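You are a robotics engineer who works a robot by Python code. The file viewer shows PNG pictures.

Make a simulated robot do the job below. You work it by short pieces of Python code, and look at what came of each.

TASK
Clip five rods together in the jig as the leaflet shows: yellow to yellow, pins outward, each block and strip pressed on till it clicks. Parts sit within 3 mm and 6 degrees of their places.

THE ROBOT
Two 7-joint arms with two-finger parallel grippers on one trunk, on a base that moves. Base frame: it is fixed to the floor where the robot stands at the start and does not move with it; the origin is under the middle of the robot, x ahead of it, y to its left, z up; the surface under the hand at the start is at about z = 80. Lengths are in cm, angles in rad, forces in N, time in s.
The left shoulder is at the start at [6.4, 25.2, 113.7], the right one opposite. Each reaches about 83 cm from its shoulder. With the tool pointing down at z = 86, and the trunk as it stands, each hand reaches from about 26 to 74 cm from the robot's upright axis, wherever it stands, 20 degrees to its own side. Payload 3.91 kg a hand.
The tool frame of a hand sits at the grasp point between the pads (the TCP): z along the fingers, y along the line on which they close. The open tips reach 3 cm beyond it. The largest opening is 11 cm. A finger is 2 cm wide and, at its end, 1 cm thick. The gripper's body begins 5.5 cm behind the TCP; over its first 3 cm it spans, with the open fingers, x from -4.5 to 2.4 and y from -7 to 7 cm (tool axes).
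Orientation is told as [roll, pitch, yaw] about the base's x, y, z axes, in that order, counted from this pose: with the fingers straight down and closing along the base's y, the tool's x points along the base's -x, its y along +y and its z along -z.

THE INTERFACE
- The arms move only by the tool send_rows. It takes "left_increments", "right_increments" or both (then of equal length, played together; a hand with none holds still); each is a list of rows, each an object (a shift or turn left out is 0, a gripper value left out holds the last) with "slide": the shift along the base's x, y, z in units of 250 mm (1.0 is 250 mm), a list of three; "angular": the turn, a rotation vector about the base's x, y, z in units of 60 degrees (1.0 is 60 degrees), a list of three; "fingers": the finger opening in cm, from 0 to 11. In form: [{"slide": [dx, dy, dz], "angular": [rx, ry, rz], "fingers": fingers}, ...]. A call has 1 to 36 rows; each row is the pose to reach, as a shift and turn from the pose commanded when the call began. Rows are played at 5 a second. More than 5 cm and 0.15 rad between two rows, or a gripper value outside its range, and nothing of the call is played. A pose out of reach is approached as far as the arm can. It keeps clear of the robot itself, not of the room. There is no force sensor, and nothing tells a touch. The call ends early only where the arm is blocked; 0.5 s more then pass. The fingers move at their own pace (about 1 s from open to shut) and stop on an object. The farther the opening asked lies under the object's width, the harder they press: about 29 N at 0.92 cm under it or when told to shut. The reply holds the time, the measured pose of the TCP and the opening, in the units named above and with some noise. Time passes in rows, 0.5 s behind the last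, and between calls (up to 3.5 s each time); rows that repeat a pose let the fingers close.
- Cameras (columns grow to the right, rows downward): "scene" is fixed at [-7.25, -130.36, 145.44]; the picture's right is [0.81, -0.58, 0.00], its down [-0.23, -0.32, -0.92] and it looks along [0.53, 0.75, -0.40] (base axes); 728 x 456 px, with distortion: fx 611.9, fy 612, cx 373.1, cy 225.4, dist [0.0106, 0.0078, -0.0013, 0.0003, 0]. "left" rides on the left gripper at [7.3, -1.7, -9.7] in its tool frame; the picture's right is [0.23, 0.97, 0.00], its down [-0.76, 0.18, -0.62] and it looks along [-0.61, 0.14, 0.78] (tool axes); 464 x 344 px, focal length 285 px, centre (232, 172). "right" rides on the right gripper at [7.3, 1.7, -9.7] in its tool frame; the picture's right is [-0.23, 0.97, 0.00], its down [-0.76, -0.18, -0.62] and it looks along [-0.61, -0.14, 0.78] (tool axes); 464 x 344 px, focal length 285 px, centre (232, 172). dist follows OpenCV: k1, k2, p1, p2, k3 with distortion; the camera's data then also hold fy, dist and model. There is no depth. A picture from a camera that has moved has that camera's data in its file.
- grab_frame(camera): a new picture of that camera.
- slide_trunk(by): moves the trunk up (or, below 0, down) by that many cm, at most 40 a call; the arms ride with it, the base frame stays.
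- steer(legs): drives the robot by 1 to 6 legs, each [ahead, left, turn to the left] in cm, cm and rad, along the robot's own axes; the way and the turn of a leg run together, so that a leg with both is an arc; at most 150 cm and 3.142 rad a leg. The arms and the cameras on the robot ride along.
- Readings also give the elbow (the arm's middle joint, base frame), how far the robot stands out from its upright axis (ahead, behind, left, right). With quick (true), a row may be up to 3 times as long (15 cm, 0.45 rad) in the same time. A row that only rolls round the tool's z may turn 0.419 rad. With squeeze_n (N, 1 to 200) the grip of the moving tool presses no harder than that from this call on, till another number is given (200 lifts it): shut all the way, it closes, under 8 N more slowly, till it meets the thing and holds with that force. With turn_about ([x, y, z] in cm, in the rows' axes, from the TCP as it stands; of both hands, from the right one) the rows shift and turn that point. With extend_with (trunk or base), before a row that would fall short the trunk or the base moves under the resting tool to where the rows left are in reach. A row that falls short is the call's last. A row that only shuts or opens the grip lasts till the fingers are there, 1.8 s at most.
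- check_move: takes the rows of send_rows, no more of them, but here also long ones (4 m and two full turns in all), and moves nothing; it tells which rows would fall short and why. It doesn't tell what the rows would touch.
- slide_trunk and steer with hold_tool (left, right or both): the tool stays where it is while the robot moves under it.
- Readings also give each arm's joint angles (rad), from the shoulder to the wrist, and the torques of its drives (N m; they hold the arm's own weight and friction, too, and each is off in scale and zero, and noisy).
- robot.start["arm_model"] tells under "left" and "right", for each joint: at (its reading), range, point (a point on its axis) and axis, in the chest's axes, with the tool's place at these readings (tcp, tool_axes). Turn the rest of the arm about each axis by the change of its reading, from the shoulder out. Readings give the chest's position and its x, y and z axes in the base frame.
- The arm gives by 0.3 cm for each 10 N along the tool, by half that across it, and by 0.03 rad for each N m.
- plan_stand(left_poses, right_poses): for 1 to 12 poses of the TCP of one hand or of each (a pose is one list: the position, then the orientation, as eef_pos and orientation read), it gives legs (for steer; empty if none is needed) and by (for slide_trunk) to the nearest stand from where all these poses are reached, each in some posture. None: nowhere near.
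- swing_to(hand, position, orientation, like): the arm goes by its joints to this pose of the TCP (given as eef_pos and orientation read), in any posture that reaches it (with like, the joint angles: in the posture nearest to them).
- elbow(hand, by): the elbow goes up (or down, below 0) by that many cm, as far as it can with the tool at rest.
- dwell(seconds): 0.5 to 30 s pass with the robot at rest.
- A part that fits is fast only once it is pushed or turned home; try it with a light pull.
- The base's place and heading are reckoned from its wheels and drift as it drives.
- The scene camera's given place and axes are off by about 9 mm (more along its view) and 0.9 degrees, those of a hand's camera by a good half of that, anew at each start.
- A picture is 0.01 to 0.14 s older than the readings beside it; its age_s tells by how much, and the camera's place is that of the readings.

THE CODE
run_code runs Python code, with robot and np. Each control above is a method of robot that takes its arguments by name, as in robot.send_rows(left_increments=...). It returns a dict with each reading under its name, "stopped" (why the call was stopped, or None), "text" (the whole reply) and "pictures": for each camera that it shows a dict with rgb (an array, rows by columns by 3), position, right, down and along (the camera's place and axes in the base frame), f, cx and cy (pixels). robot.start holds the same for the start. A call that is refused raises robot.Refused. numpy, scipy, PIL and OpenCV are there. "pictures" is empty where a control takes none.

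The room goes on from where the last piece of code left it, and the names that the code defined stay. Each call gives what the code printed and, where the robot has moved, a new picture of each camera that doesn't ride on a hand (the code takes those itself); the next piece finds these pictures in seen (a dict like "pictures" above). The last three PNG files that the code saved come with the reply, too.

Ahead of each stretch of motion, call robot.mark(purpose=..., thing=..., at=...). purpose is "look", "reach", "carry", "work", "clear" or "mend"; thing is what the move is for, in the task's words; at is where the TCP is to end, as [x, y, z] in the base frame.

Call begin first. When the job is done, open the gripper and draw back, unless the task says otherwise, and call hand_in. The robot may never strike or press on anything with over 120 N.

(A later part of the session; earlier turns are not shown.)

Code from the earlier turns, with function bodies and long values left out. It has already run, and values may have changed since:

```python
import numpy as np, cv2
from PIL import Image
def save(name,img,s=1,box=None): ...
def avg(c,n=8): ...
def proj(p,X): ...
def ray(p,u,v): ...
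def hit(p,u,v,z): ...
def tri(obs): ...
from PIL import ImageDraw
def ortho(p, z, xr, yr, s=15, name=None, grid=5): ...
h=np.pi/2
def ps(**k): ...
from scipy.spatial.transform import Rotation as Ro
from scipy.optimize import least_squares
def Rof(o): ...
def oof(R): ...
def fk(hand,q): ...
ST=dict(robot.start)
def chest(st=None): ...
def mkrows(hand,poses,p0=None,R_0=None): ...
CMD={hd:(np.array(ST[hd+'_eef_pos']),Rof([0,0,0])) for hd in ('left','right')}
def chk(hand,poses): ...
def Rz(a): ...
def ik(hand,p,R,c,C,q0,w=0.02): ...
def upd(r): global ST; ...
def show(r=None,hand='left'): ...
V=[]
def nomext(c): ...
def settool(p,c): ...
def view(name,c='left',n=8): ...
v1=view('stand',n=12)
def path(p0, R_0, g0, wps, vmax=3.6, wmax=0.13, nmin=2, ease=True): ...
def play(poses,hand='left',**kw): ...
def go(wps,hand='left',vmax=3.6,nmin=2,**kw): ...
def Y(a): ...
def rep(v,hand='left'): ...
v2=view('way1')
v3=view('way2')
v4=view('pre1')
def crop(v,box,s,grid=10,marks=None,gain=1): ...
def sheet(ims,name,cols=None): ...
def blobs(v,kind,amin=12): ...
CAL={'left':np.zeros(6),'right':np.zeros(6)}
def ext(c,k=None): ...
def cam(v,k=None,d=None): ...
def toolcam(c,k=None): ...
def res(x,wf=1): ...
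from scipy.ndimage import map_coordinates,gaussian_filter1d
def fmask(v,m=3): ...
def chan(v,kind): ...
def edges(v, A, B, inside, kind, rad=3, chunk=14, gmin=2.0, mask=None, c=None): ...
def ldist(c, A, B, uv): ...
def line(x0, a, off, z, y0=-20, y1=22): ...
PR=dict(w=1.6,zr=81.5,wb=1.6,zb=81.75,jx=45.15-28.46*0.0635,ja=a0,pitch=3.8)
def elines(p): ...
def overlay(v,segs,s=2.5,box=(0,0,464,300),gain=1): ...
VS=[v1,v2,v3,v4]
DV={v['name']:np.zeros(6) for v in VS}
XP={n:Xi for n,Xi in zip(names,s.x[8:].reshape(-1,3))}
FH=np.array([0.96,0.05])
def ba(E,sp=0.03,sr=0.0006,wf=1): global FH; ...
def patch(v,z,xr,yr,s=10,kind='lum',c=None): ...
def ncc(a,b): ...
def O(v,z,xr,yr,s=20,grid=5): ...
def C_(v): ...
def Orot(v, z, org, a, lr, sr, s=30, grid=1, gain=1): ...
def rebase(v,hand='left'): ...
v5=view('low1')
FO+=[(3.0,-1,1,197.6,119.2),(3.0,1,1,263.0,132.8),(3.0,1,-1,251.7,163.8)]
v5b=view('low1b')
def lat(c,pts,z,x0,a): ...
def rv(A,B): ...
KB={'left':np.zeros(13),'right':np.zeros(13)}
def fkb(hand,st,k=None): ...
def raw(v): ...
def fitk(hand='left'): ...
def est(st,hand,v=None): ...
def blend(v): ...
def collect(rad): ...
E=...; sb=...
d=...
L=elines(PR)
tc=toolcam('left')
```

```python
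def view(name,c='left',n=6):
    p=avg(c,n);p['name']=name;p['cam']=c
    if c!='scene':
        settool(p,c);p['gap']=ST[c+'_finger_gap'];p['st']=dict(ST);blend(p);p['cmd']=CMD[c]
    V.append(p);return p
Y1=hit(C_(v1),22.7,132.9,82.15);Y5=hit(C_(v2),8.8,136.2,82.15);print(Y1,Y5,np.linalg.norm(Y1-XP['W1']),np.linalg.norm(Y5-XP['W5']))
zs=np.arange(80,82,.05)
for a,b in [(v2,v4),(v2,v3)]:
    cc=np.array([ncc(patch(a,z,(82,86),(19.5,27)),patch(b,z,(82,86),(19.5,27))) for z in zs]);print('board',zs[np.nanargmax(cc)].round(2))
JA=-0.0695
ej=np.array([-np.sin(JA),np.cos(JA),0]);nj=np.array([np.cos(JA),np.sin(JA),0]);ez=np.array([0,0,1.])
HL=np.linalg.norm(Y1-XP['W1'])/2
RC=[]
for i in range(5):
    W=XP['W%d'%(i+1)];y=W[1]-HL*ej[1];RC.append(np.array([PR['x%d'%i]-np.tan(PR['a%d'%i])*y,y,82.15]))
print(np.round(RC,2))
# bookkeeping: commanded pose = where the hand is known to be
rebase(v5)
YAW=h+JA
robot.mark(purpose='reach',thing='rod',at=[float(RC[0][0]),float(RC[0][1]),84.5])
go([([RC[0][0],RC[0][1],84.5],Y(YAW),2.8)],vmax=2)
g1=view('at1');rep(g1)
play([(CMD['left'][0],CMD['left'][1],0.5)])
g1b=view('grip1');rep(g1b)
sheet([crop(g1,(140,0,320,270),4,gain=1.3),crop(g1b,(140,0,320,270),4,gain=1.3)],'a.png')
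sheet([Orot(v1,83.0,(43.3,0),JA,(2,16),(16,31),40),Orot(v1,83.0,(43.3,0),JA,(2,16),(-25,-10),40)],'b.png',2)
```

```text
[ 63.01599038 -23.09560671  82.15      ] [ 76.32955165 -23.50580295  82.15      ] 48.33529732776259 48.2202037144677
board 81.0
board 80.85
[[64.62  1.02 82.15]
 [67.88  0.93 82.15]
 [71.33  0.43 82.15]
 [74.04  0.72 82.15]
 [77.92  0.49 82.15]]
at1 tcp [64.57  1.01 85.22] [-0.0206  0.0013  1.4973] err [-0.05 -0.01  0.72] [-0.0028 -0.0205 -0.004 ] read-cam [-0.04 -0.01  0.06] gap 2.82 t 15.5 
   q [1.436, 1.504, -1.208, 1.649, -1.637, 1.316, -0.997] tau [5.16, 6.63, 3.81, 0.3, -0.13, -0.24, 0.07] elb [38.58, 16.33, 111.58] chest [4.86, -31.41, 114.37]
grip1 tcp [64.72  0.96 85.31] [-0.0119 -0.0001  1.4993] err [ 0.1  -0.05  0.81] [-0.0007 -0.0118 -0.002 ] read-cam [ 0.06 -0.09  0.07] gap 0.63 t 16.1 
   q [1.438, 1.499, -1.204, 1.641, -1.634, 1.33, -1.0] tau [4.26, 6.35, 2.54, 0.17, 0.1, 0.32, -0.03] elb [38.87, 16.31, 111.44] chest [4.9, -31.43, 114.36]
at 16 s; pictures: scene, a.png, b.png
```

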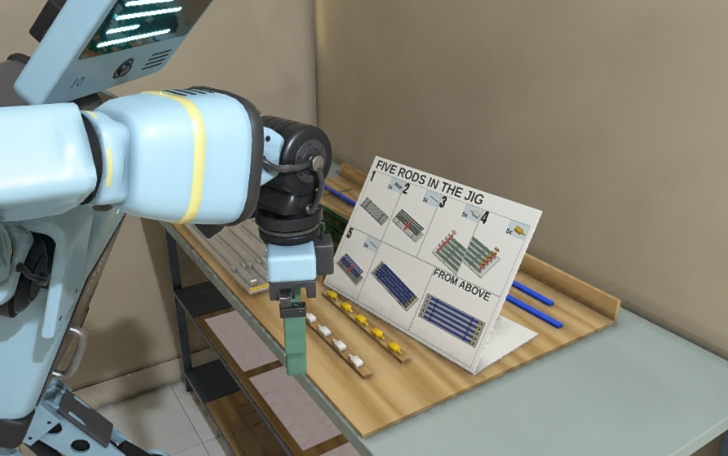

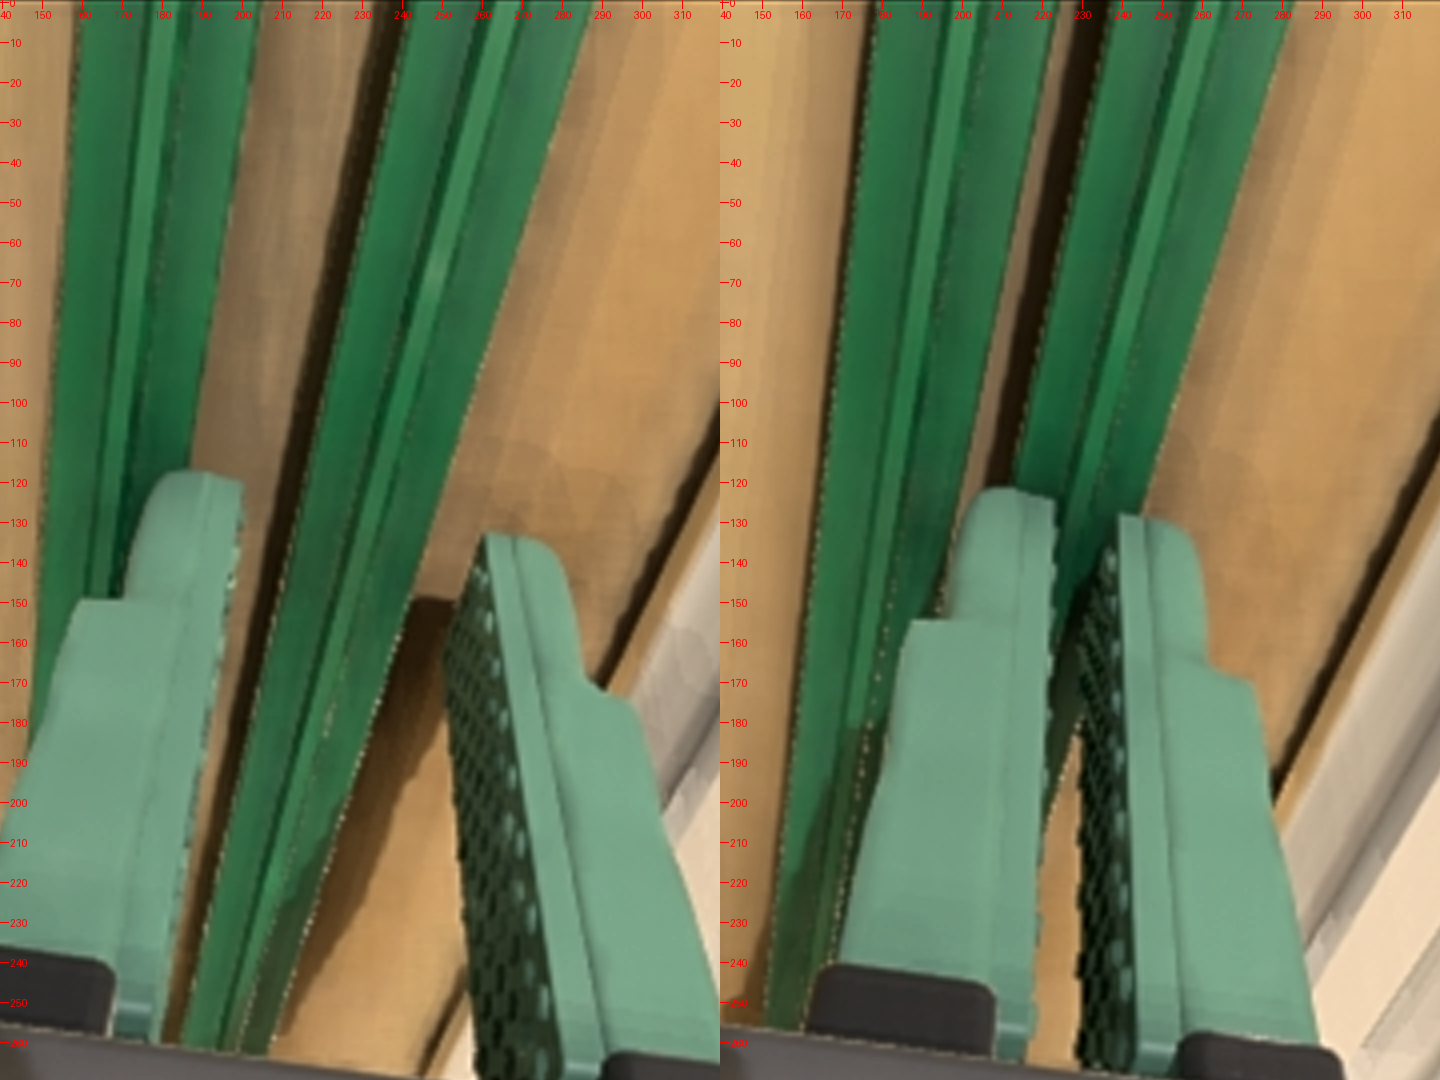

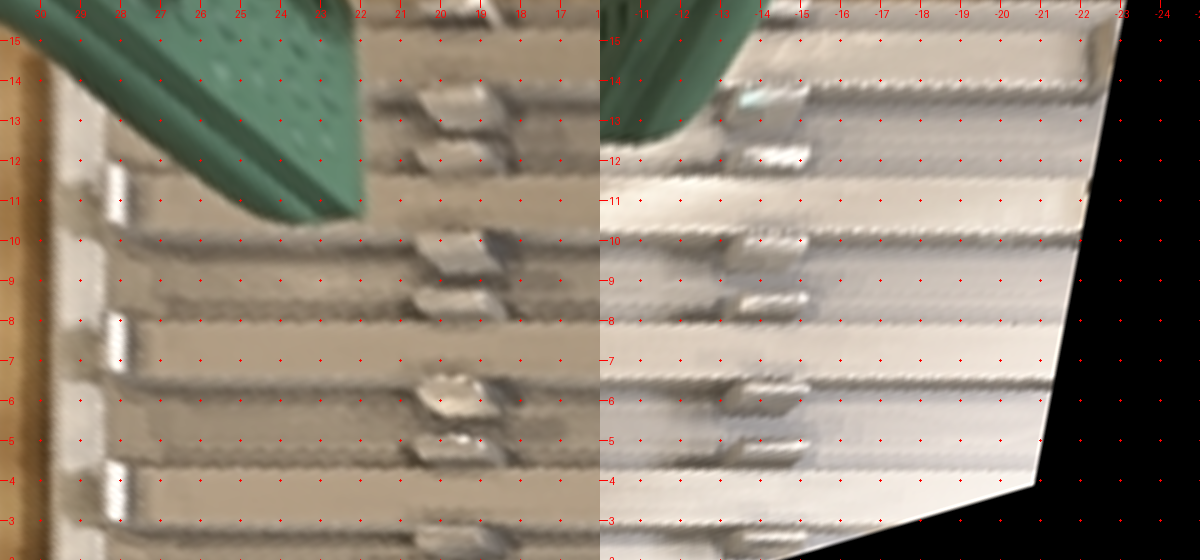

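```python
def mrod(v,x0,a,z=82.15,w=1.62,kind='green',rad=5,y0=-20,y1=22,gmin=4,pr=True,c=None,sides=(-1,1)):
    c=c or C_(v);M=fmask(v);res=[]
    for it,rd in enumerate((rad,2.5)):
        Ls=[];Ts=[];Sg=[]
        for sg in sides:
            A,B=line(x0,a,sg*w/2,z,y0,y1);pts=edges(v,A,B,[-sg,0,0],kind,rad=rd,mask=M,c=c,gmin=gmin)
            if pts:
                l,t=lat(c,pts,z,x0,a);Ls+=list(l-sg*w/2);Ts+=list(t);Sg+=[sg]*len(l)
        if len(Ls)<4: print('mrod: too few');return None
        Ls,Ts,Sg=map(np.array,(Ls,Ts,Sg))
        s=least_squares(lambda k:np.r_[(Ls-k[0]-k[1]*Ts-Sg*k[2]/2)/.01,k[2]/.1],[np.median(Ls),0,0],loss='cauchy');k=s.x
        x0+=k[0]/np.cos(a);a-=k[1]
    if pr: print('  x0 %.3f a %.4f w %.3f n %d t %.0f..%.0f mad %.3f'%(x0,a,w+k[2],len(Ls),Ts.min(),Ts.max(),np.median(np.abs(s.fun))*.01))
    return x0,a,w+k[2]
for v in (g1,g1b):
    print(v['name'])
    mrod(v,PR['x0'],PR['a0']);mrod(v,PR['x1']-(0.85 if v is g1b else 0),PR['a1']);mrod(v,PR['x2'],PR['a2']);mrod(v,PR['x3'],PR['a3'])
crop(g1b,(0,0,464,300),3,gain=1.3).save('a.png')
```

```text
at1
  x0 64.509 a -0.0703 w 1.614 n 36 t -5..10 mad 0.003
mrod: too few
  x0 71.259 a -0.0693 w 1.610 n 31 t -4..9 mad 0.002
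  x0 73.966 a -0.0688 w 1.603 n 27 t -4..9 mad 0.003
grip1
mrod: too few
  x0 67.020 a -0.0830 w 1.625 n 22 t -5..7 mad 0.002
  x0 71.316 a -0.0686 w 1.619 n 34 t -4..10 mad 0.002
  x0 74.033 a -0.0684 w 1.610 n 28 t -4..9 mad 0.001
at 16 s; pictures: a.png
```

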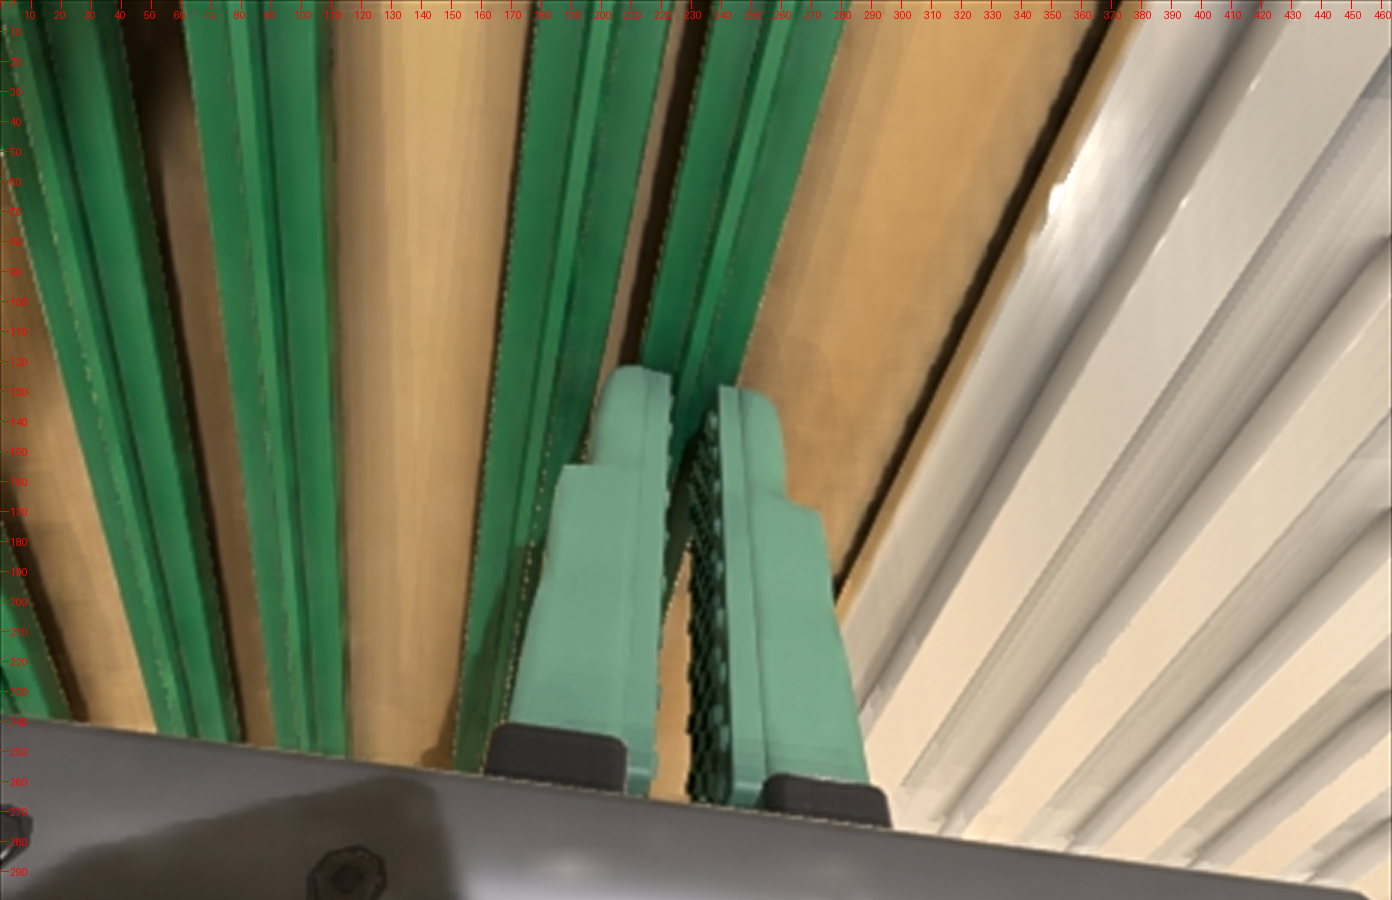

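```python
robot.mark(purpose='mend',thing='rod',at=[63.6,1.08,86])
R=Y(YAW)
play([([64.62,1.02,85.1],R,0.5),([64.3,1.04,85.12],R,0.5),([63.9,1.07,85.12],R,0.5),([63.6,1.09,85.12],R,0.5),([63.6,1.09,85.4],R,0.5),([63.6,1.09,85.9],R,0.8),([63.6,1.09,86],R,2.1)])
g=view('mend1');rep(g)
mrod(g,63.6,-0.07,rad=8);mrod(g,67.02,-0.083,rad=8);mrod(g,PR['x2'],PR['a2'])
crop(g,(0,0,464,300),3,gain=1.3).save('a.png')
```

```text
mend1 tcp [63.54  0.93 86.17] [-0.0033 -0.0003  1.4963] err [-0.06 -0.16  0.17] [ 0.0001 -0.0033 -0.005 ] read-cam [-0.    0.    0.05] gap 2.15 t 17.9 
   q [1.436, 1.534, -1.196, 1.696, -1.623, 1.344, -0.981] tau [9.91, 9.98, 8.61, 0.33, -0.07, 0.04, -0.02] elb [38.02, 17.01, 112.07] chest [5.0, -31.53, 114.47]
  x0 63.577 a -0.0720 w 1.618 n 26 t -5..11 mad 0.004
  x0 66.972 a -0.0829 w 1.631 n 19 t -5..3 mad 0.002
  x0 71.280 a -0.0687 w 1.616 n 32 t -4..10 mad 0.002
at 18 s; pictures: scene, a.png
```

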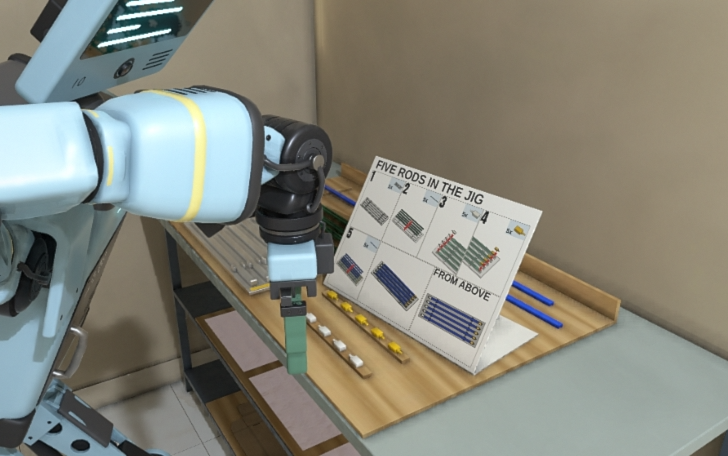

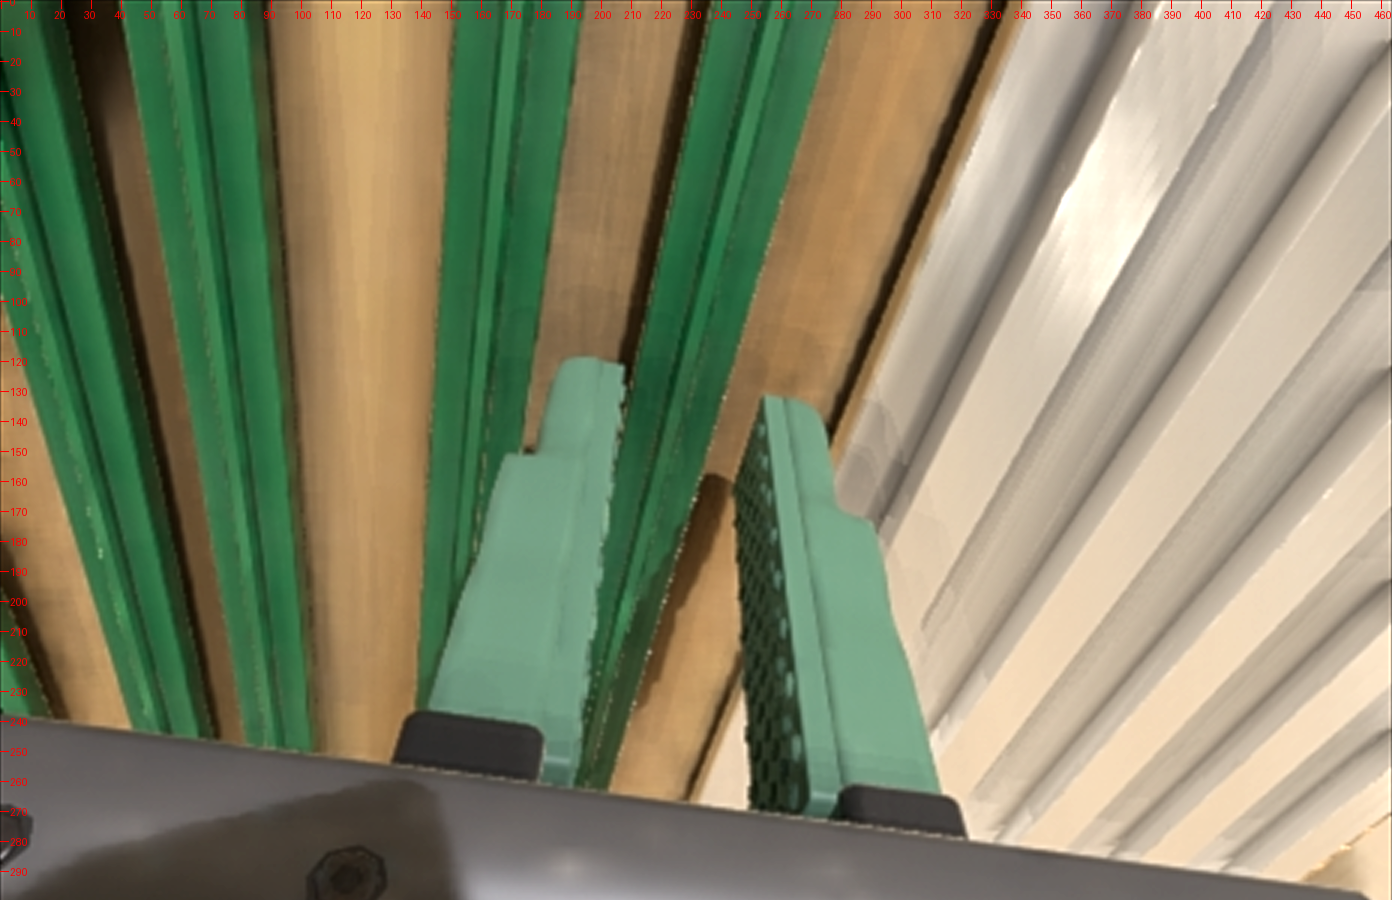

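```python
robot.mark(purpose='reach',thing='rod',at=[63.7,1.05,84.6])
go([([63.73,1.13,84.55],Y(YAW+0.002),2.1)],vmax=1.5)
g=view('at1');rep(g)
if g['tcp'][2]<84.95:
    play([(CMD['left'][0],CMD['left'][1],0.5)])
    gb=view('grip1');rep(gb)
    print(mrod(gb,63.65,-0.07,rad=6));mrod(gb,PR['x2'],PR['a2'])
    sheet([crop(g,(140,0,320,270),4,gain=1.3),crop(gb,(140,0,320,270),4,gain=1.3)],'a.png')
```

```text
at1 tcp [63.65  1.06 84.63] [-0.003  -0.001   1.4966] err [-0.08 -0.07  0.08] [ 0.0008 -0.003  -0.0067] read-cam [ 0.02  0.09 -0.11] gap 2.15 t 18.9 
   q [1.412, 1.52, -1.21, 1.676, -1.632, 1.306, -0.986] tau [9.26, 9.9, 8.48, 0.84, -0.14, -0.04, 0.04] elb [38.34, 16.73, 111.89] chest [5.0, -31.53, 114.47]
grip1 tcp [63.66  1.08 84.63] [-0.0034 -0.0017  1.4963] err [-0.07 -0.05  0.08] [ 0.0014 -0.0035 -0.007 ] read-cam [ 0.01  0.07 -0.12] gap 1.54 t 19.7 
   q [1.412, 1.52, -1.21, 1.676, -1.634, 1.306, -0.986] tau [9.6, 10.22, 8.52, 0.32, -0.13, -0.04, 0.0] elb [38.34, 16.73, 111.89] chest [5.0, -31.53, 114.47]
  x0 63.573 a -0.0722 w 1.627 n 20 t -5..8 mad 0.002
(np.float64(63.573496733492554), np.float64(-0.07223600584362543), np.float64(1.6268380119809578))
  x0 71.342 a -0.0694 w 1.626 n 33 t -4..9 mad 0.002
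at 20 s; pictures: scene, a.png
```

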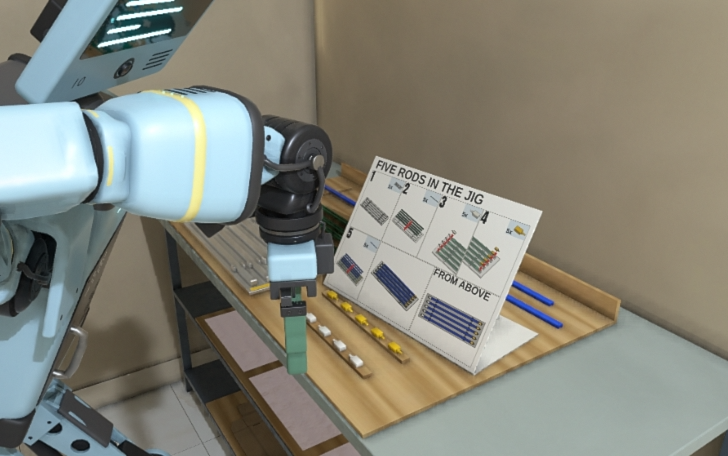

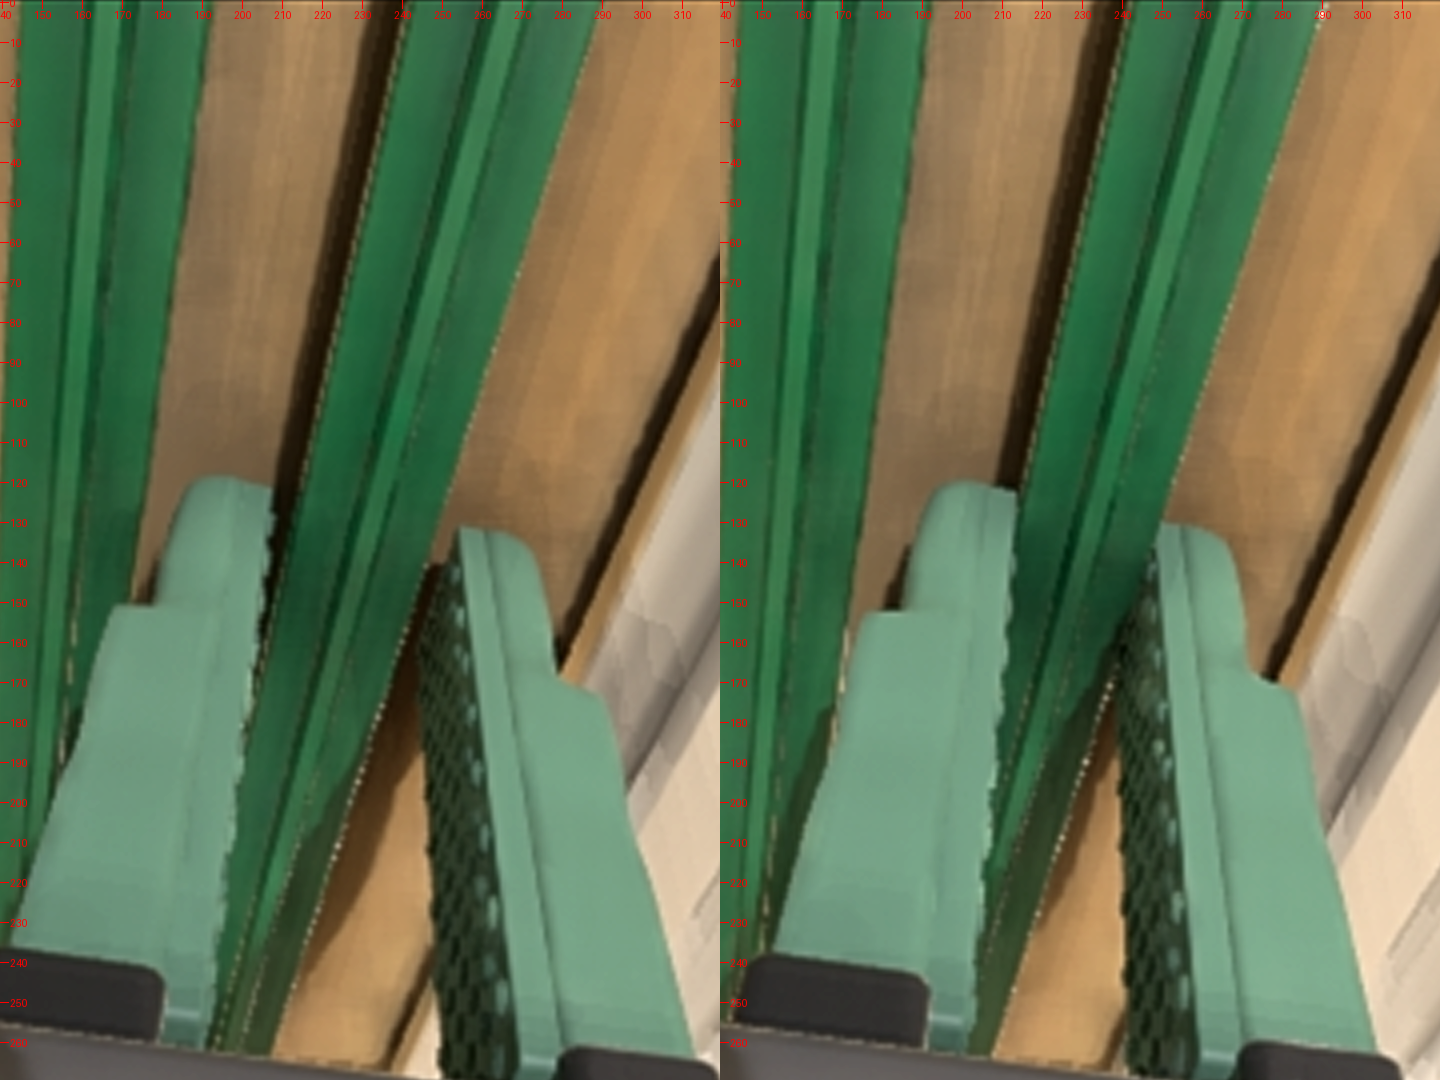

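```python
def fitbar(v,p0,w=1.615,kind='green',rad=5,y0=-20,y1=22,gmin=4,c=None,pr=True,sy=0):
    # p0=[x0,a,z,slope] of the top face; full fit with known width
    c=c or C_(v);M=fmask(v);p=np.array(p0,float)
    def ln(p,sg):
        A,B=line(p[0],p[1],sg*w/2,p[2],y0,y1);A[2]+=p[3]*(y0-sy);B[2]+=p[3]*(y1-sy);return A,B
    for rd in (rad,2.5):
        Ee=[(sg,np.array(edges(v,*ln(p,sg),[-sg,0,0],kind,rad=rd,mask=M,c=c,gmin=gmin))) for sg in(-1,1)]
        if min(len(e[1]) for e in Ee)<2: print('fitbar: too few',[len(e[1]) for e in Ee]);return None
        s=least_squares(lambda q:np.concatenate([ldist(c,*ln(q,sg),pts)/.15 for sg,pts in Ee]+[[(q[2]-p0[2])/.5,(q[3]-p0[3])/.05]]),p,loss='cauchy',x_scale=[1,.05,1,.05]);p=s.x
    if pr: print('  bar x0 %.3f a %.4f z %.2f slope %.4f n'%tuple(p),[len(e[1]) for e in Ee],'mad %.2f'%(np.median(np.abs(s.fun))*.15))
    return p
def inhand(v,dz=-2.47,**k):
    # same fit in a frame tied to the tool (tool at the origin, yaw 90)
    c=cam(dict(v,tcp=np.zeros(3),R=Y(h)))
    return fitbar(v,[0,0,dz,0],c=c,**k)
inhand(gb)
JO=np.array([43.29,0,0])+2.67*ej;PITCH=3.72
def lane(i): return JO+i*PITCH*nj
OFF=np.array([-0.05,-0.05,0.08])
robot.mark(purpose='carry',thing='rod',at=[float(x) for x in lane(0)+[0,0,85.4]])
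p0=CMD['left'][0];T=lane(0)+0.06*ej-OFF
go([(p0+[0,0,2.2],Y(YAW+.002),None),(p0+[-3,0.3,3.8],Y(YAW+.002),None),(T+[3,-.1,88.3],Y(YAW+.002),None),(T+[0,0,87.1],Y(YAW+.002),None)])
g=view('hov1');rep(g);inhand(g)
def lanelines(z=82.45,w=1.47): return [line(43.29,JA,i*PITCH+sg*w/2,z,-20,27) for i in range(5) for sg in(-1,1)]
overlay(g,lanelines(),3).save('a.png')
```

```text
bar x0 -0.023 a 0.0067 z -2.48 slope -0.0238 n [12, 8] mad 0.03
hov1 tcp [43.45  2.78 87.17] [-0.0031 -0.0011  1.4964] err [-0.08  0.01  0.15] [ 0.0008 -0.0032 -0.0069] read-cam [-0.06 -0.02  0.02] gap 1.54 t 22.0 
   q [1.388, 2.061, -1.431, 2.405, -1.712, 1.051, -0.74] tau [0.52, 8.28, 5.93, 0.37, -0.05, -0.02, -0.05] elb [24.57, 21.67, 121.56] chest [5.08, -31.42, 114.35]
  bar x0 -0.044 a 0.0077 z -2.65 slope -0.0370 n [13, 8] mad 0.03
at 22 s; pictures: scene, a.png
```

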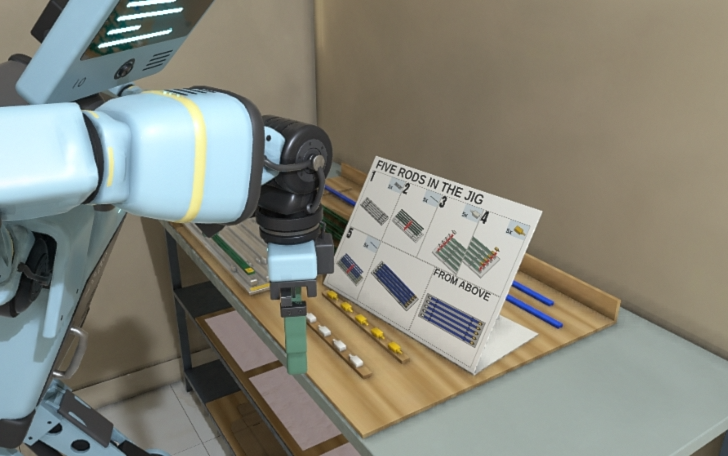

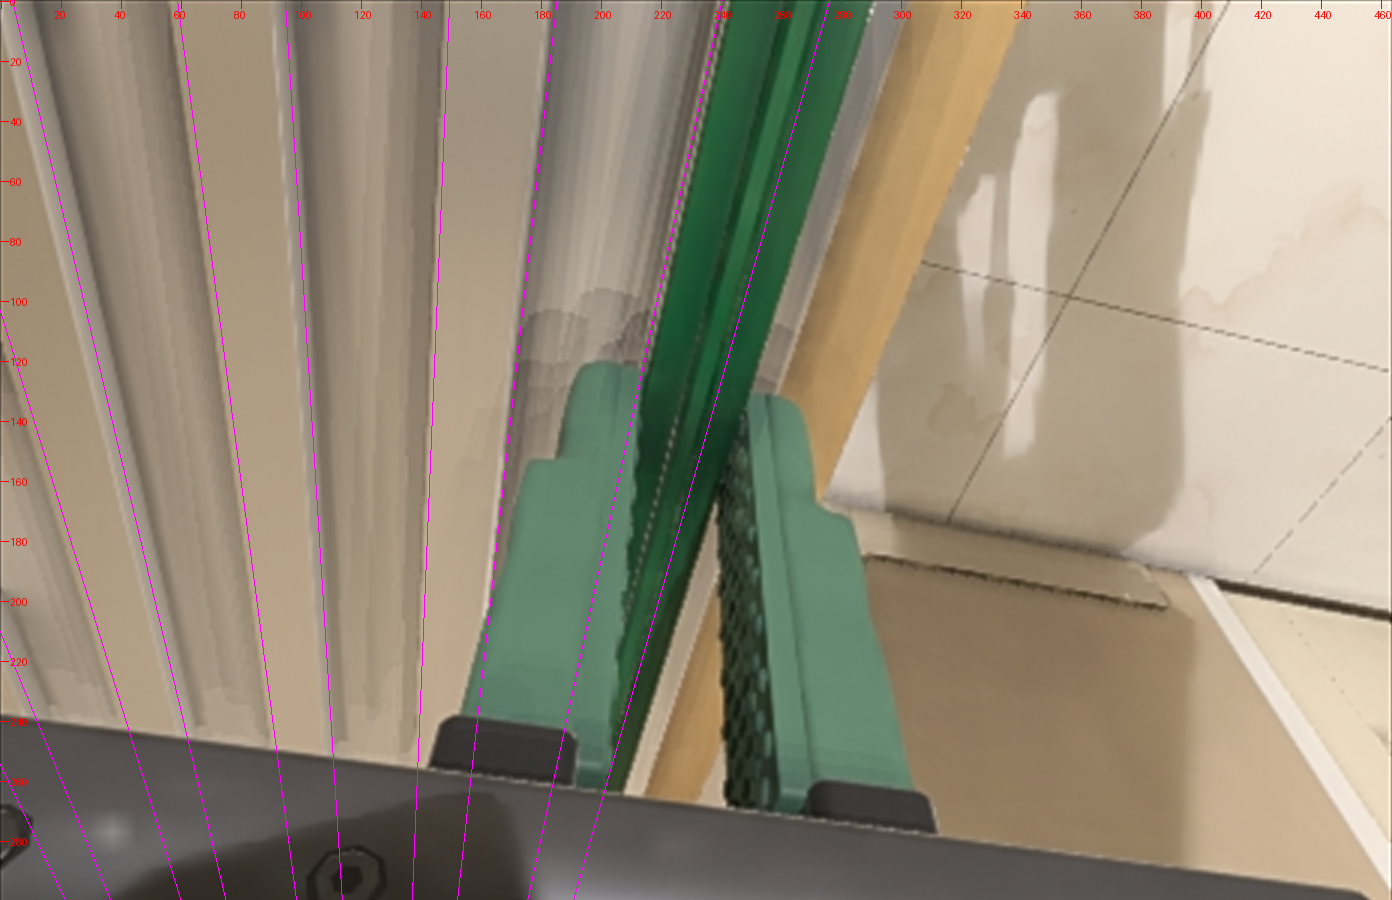

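```python
import matplotlib;matplotlib.use('Agg');import matplotlib.pyplot as plt
def prof(v,z,x0,a,lr,sr,kind='lum',c=None):
    c=c or C_(v);e=np.array([-np.sin(a),np.cos(a),0]);n=np.array([np.cos(a),np.sin(a),0])
    l=np.arange(*lr,.01);t=np.arange(*sr,.05)
    X=np.array([x0,0,z])+l[:,None,None]*n+t[None,:,None]*e;uv=proj(c,X)
    I=map_coordinates(chan(v,kind),[uv[...,1],uv[...,0]],order=1,cval=np.nan)
    m=map_coordinates(fmask(v,1).astype(float),[uv[...,1],uv[...,0]],order=0,cval=1);I[m>0]=np.nan
    ok=np.isfinite(I).mean(1)>.8
    out=np.full(len(l),np.nan);out[ok]=np.nanmean(I[ok],1);return l,out
fig,ax=plt.subplots(3,1,figsize=(16,11))
for sr in ((-1,1),(3,5),(8,11)): ax[0].plot(*prof(g,82.45,43.29,JA,(-2,13),sr),label=str(sr))
for v in (v1,v2,v3): ax[1].plot(*prof(v,82.45,43.29,JA,(-2,13),(8,16)),label=v['name'])
for v in (v4,v5): ax[2].plot(*prof(v,82.45,43.29,JA,(3,18),(-2,2)),label=v['name'])
for a_ in ax:
    a_.legend()
    for i in range(5):
        for sg in(-1,0,1): a_.axvline(i*PITCH+sg*.75,c='k',lw=.5)
plt.tight_layout();plt.savefig('a.png');plt.close()
for v in (gb,g):
    c=cam(dict(v,tcp=np.zeros(3),R=Y(h)))
    for sg in(-1,1):
        pts=edges(v,*line(0,0,sg*.81,-2.48),[-sg,0,0],'green',c=c,mask=fmask(v,1));l,t=lat(c,pts,-2.48,0,0);print(sg,np.round(t,1),np.round(l,3))
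```

```text
Traceback (most recent call last):
  File "code31", line 2, in <module>
    import matplotlib;matplotlib.use('Agg');import matplotlib.pyplot as plt
    ^^^^^^^^^^^^^^^^^
ModuleNotFoundError: No module named 'matplotlib'
at 22 s; pictures: none, as the robot has not moved
```

```python
def prof(v,z,x0,a,lr,sr,kind='lum',c=None):
    c=c or C_(v);e=np.array([-np.sin(a),np.cos(a),0]);n=np.array([np.cos(a),np.sin(a),0])
    l=np.arange(*lr,.01);t=np.arange(*sr,.05)
    X=np.array([x0,0,z])+l[:,None,None]*n+t[None,:,None]*e;uv=proj(c,X)
    I=map_coordinates(chan(v,kind),[uv[...,1],uv[...,0]],order=1,cval=np.nan)
    m=map_coordinates(fmask(v,1).astype(float),[uv[...,1],uv[...,0]],order=0,cval=1);I[m>0]=np.nan
    ok=np.isfinite(I).mean(1)>.8
    out=np.full(len(l),np.nan);out[ok]=np.nanmean(I[ok],1);return l,out
def plot(curves,vl=(),W=1600,H=330,yr=None):
    I=Image.new('RGB',(W,H),'white');D=ImageDraw.Draw(I)
    x0=min(c[0].min() for c in curves);x1=max(c[0].max() for c in curves)
    y0,y1=yr or (min(np.nanmin(c[1]) for c in curves),max(np.nanmax(c[1]) for c in curves))
    X=lambda x:(x-x0)/(x1-x0)*W
    for x in vl: D.line([(X(x),0),(X(x),H)],fill=(150,150,150));D.text((X(x)+2,2),'%.2f'%x,fill='black')
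    for (x,y),col in zip(curves,['red','green','blue','orange','black','magenta']):
        for i in range(len(x)-1):
            if np.isfinite(y[i]+y[i+1]): D.line([(X(x[i]),H-(y[i]-y0)/(y1-y0)*H),(X(x[i+1]),H-(y[i+1]-y0)/(y1-y0)*H)],fill=col)
    return I
vl=[i*PITCH+sg*.75 for i in range(5) for sg in(-1,0,1)]
sheet([plot([prof(g,82.45,43.29,JA,(-2,13),sr) for sr in ((-1,1),(3,5),(8,11))],vl,yr=(90,200)),
 plot([prof(v,82.45,43.29,JA,(-2,13),(8,16)) for v in (v1,v2,v3)],vl,yr=(90,200)),
 plot([prof(v,82.45,43.29,JA,(3,18),(-2,2)) for v in (v4,v5)],vl,yr=(90,200))],'a.png',1)
for v in (gb,g):
    c=cam(dict(v,tcp=np.zeros(3),R=Y(h)))
    for sg in(-1,1):
        pts=edges(v,*line(0,0,sg*.81,-2.48),[-sg,0,0],'green',c=c,mask=fmask(v,1));l,t=lat(c,pts,-2.48,0,0);print(sg,np.round(t,1),np.round(l,3))
```

```text
-1 [-6.3 -5.8 -5.4 -4.8 -4.3 -3.7 -3.1 -2.5  2.6  3.7  4.9  6.2  7.6] [-0.822 -0.822 -0.823 -0.825 -0.825 -0.824 -0.824 -0.823 -0.845 -0.845 -0.845 -0.842 -0.836]
1 [-5.9 -5.4 -4.9 -4.4 -3.8 -3.2 -2.6 -1.9] [0.815 0.81  0.808 0.808 0.802 0.802 0.797 0.791]
-1 [-6.3 -5.8 -5.4 -4.8 -4.3 -3.7 -3.1 -2.5  2.6  3.7  4.9  6.2  7.6] [-0.815 -0.815 -0.816 -0.818 -0.82  -0.816 -0.812 -0.814 -0.802 -0.815 -0.815 -0.816 -0.817]
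1 [-5.9 -5.4 -4.9 -4.4 -3.8 -3.2 -2.6 -1.9] [0.803 0.807 0.802 0.799 0.795 0.791 0.788 0.784]
at 22 s; pictures: a.png
```

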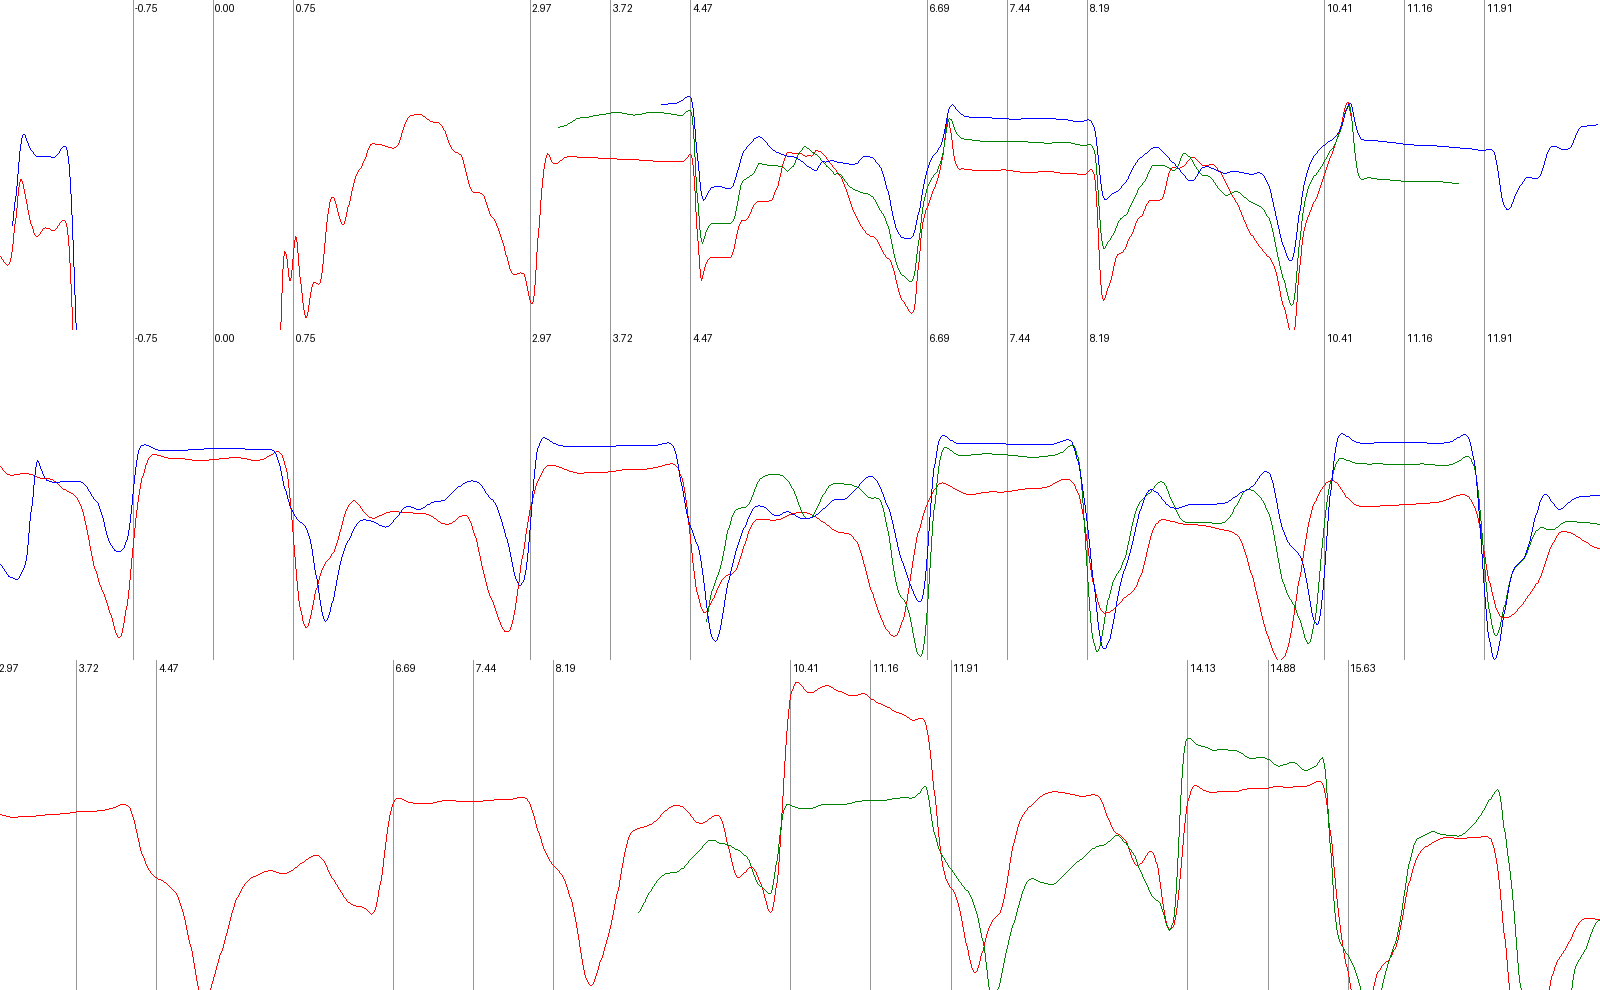

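```python
p=CMD['left'][0]+[0.09,-0.04,0];YC=YAW+.005
go([([p[0],p[1],86.4],Y(YC),None),([p[0],p[1],85.35],Y(YC),None)],vmax=0.9)
g=view('set1');rep(g);inhand(g)
def edgel(v,dz=-2.48,w=1.62,kind='green'):
    c=cam(dict(v,tcp=np.zeros(3),R=Y(h)))
    for sg in(-1,1):
        pts=edges(v,*line(0,0,sg*w/2,dz),[-sg,0,0],kind,c=c,mask=fmask(v,1),chunk=24)
        if pts: l,t=lat(c,pts,dz,0,0);print('  ',sg,np.round(t,1),np.round(l,3))
edgel(g)
overlay(g,lanelines(82.55),3).save('a.png')
sc=avg('scene',8);crop(sc,(170,190,340,310),8).save('b.png')
```

```text
set1 tcp [43.58  2.74 85.67] [-0.002   0.0035  1.5013] err [-0.04  0.01  0.32] [-0.0036 -0.0017 -0.005 ] read-cam [ 0.02 -0.04  0.04] gap 1.54 t 22.9 
   q [1.37, 2.03, -1.461, 2.386, -1.749, 1.018, -0.717] tau [-0.31, 6.18, 4.48, 0.56, -0.09, -0.48, 0.14] elb [25.59, 21.67, 121.21] chest [5.03, -31.39, 114.27]
  bar x0 -0.044 a 0.0060 z -2.63 slope -0.0348 n [13, 8] mad 0.04
   -1 [-6.1 -5.3 -4.4 -3.4 -2.3  3.8  5.9  8.4] [-0.828 -0.827 -0.83  -0.824 -0.822 -0.816 -0.815 -0.808]
   1 [-5.7 -4.8 -3.9 -2.8] [0.794 0.791 0.788 0.782]
at 23 s; pictures: scene, a.png, b.png
```

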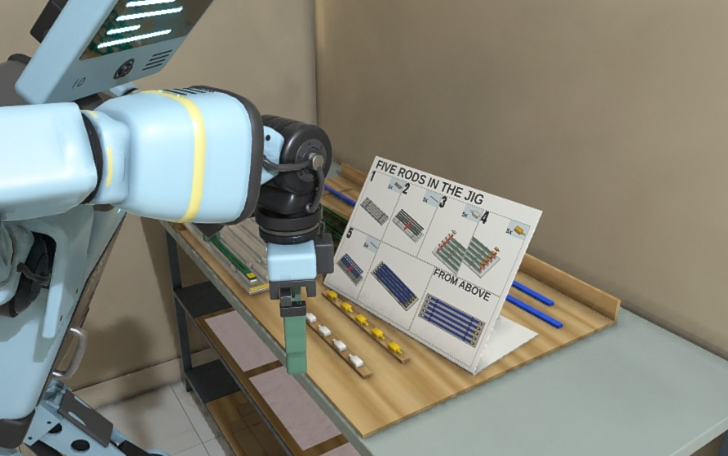

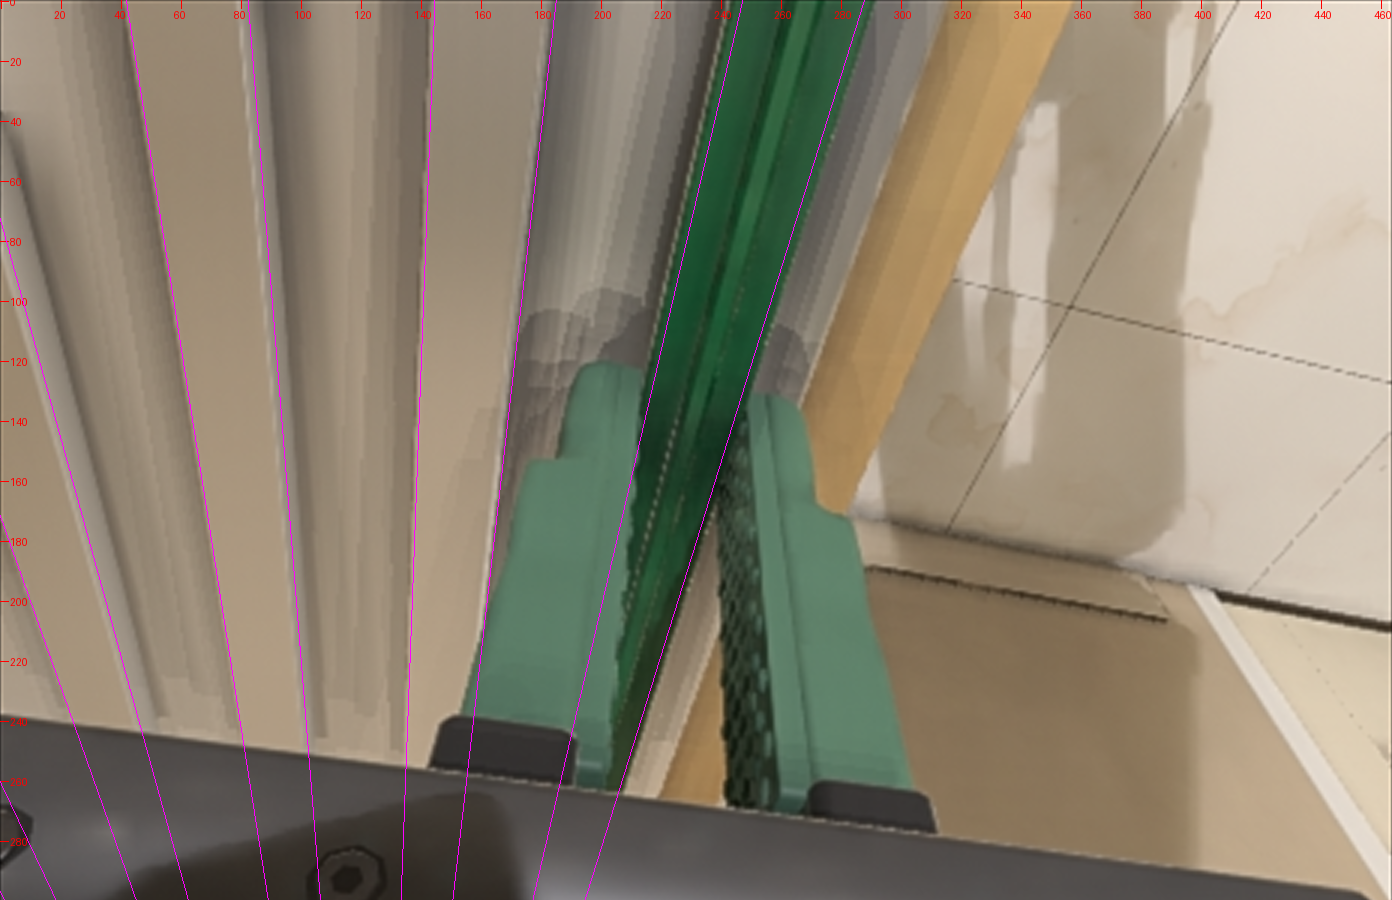

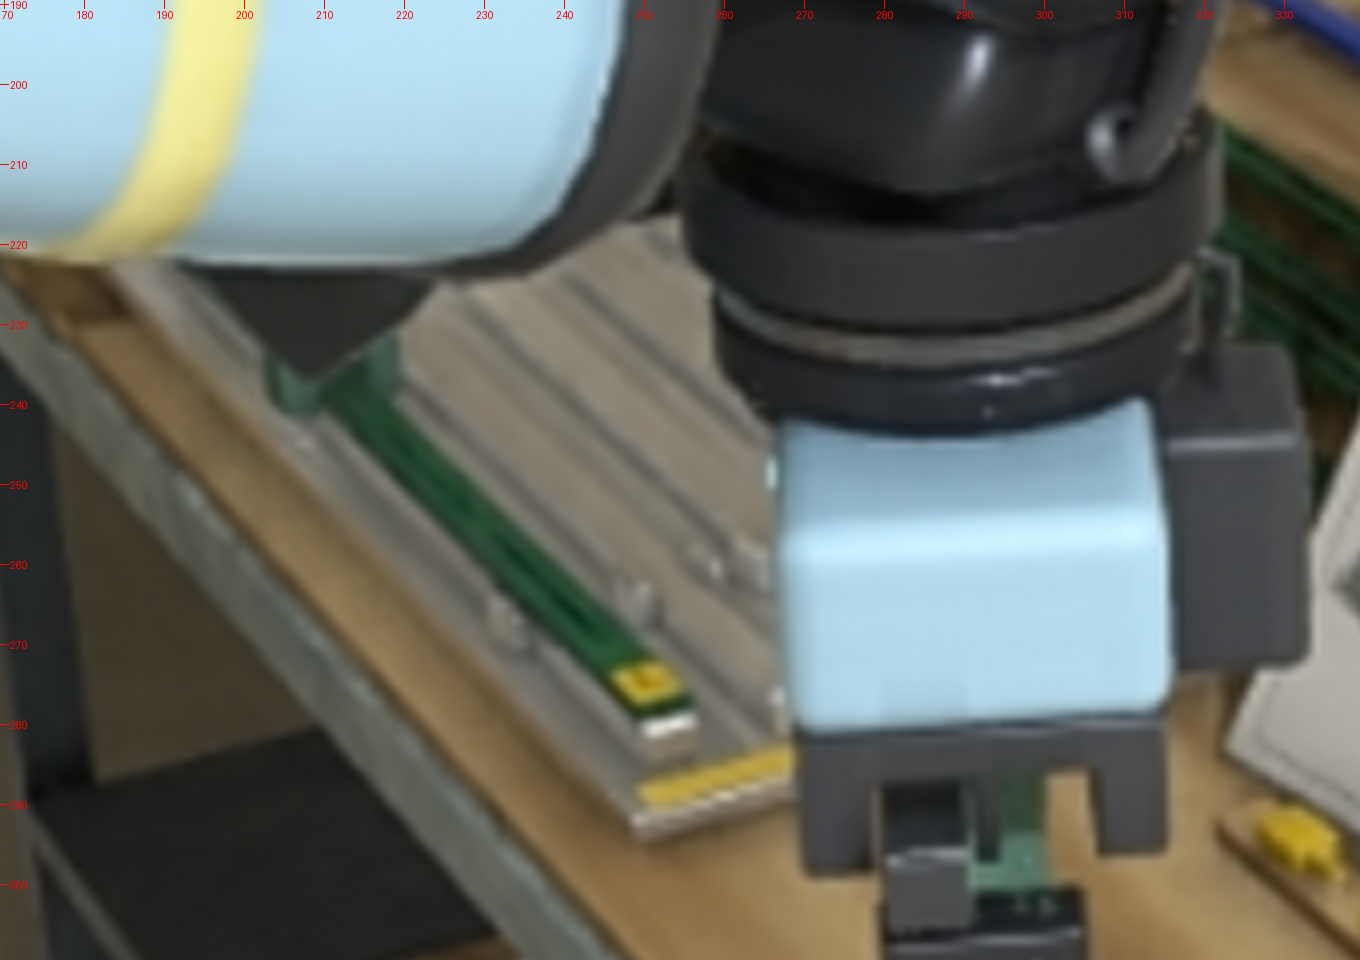

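```python
p=CMD['left'][0]+0.22*ej
play([(p,Y(YC),None),(p,Y(YC),None)])
g2=view('set1b');rep(g2);edgel(g2)
sc2=avg('scene',8)
sheet([crop(sc,(225,250,275,300),14),crop(sc2,(225,250,275,300),14)],'b.png')
```

```text
set1b tcp [43.62  2.83 85.54] [-0.0007 -0.0037  1.502 ] err [-0.01 -0.13  0.19] [ 0.0037 -0.001  -0.0043] read-cam [-0.13 -0.05 -0.04] gap 1.54 t 23.4 
   q [1.367, 2.028, -1.463, 2.384, -1.756, 1.019, -0.714] tau [1.19, 8.15, 5.34, 0.08, -0.35, -0.58, 0.06] elb [25.52, 21.63, 121.1] chest [5.08, -31.42, 114.25]
   -1 [-6.1 -5.3 -4.4 -3.4 -2.3  3.8  5.9  8.4] [-0.838 -0.836 -0.835 -0.829 -0.823 -0.813 -0.809 -0.804]
   1 [-5.7 -4.8 -3.9 -2.8] [0.79  0.788 0.786 0.779]
at 23 s; pictures: scene, b.png
```

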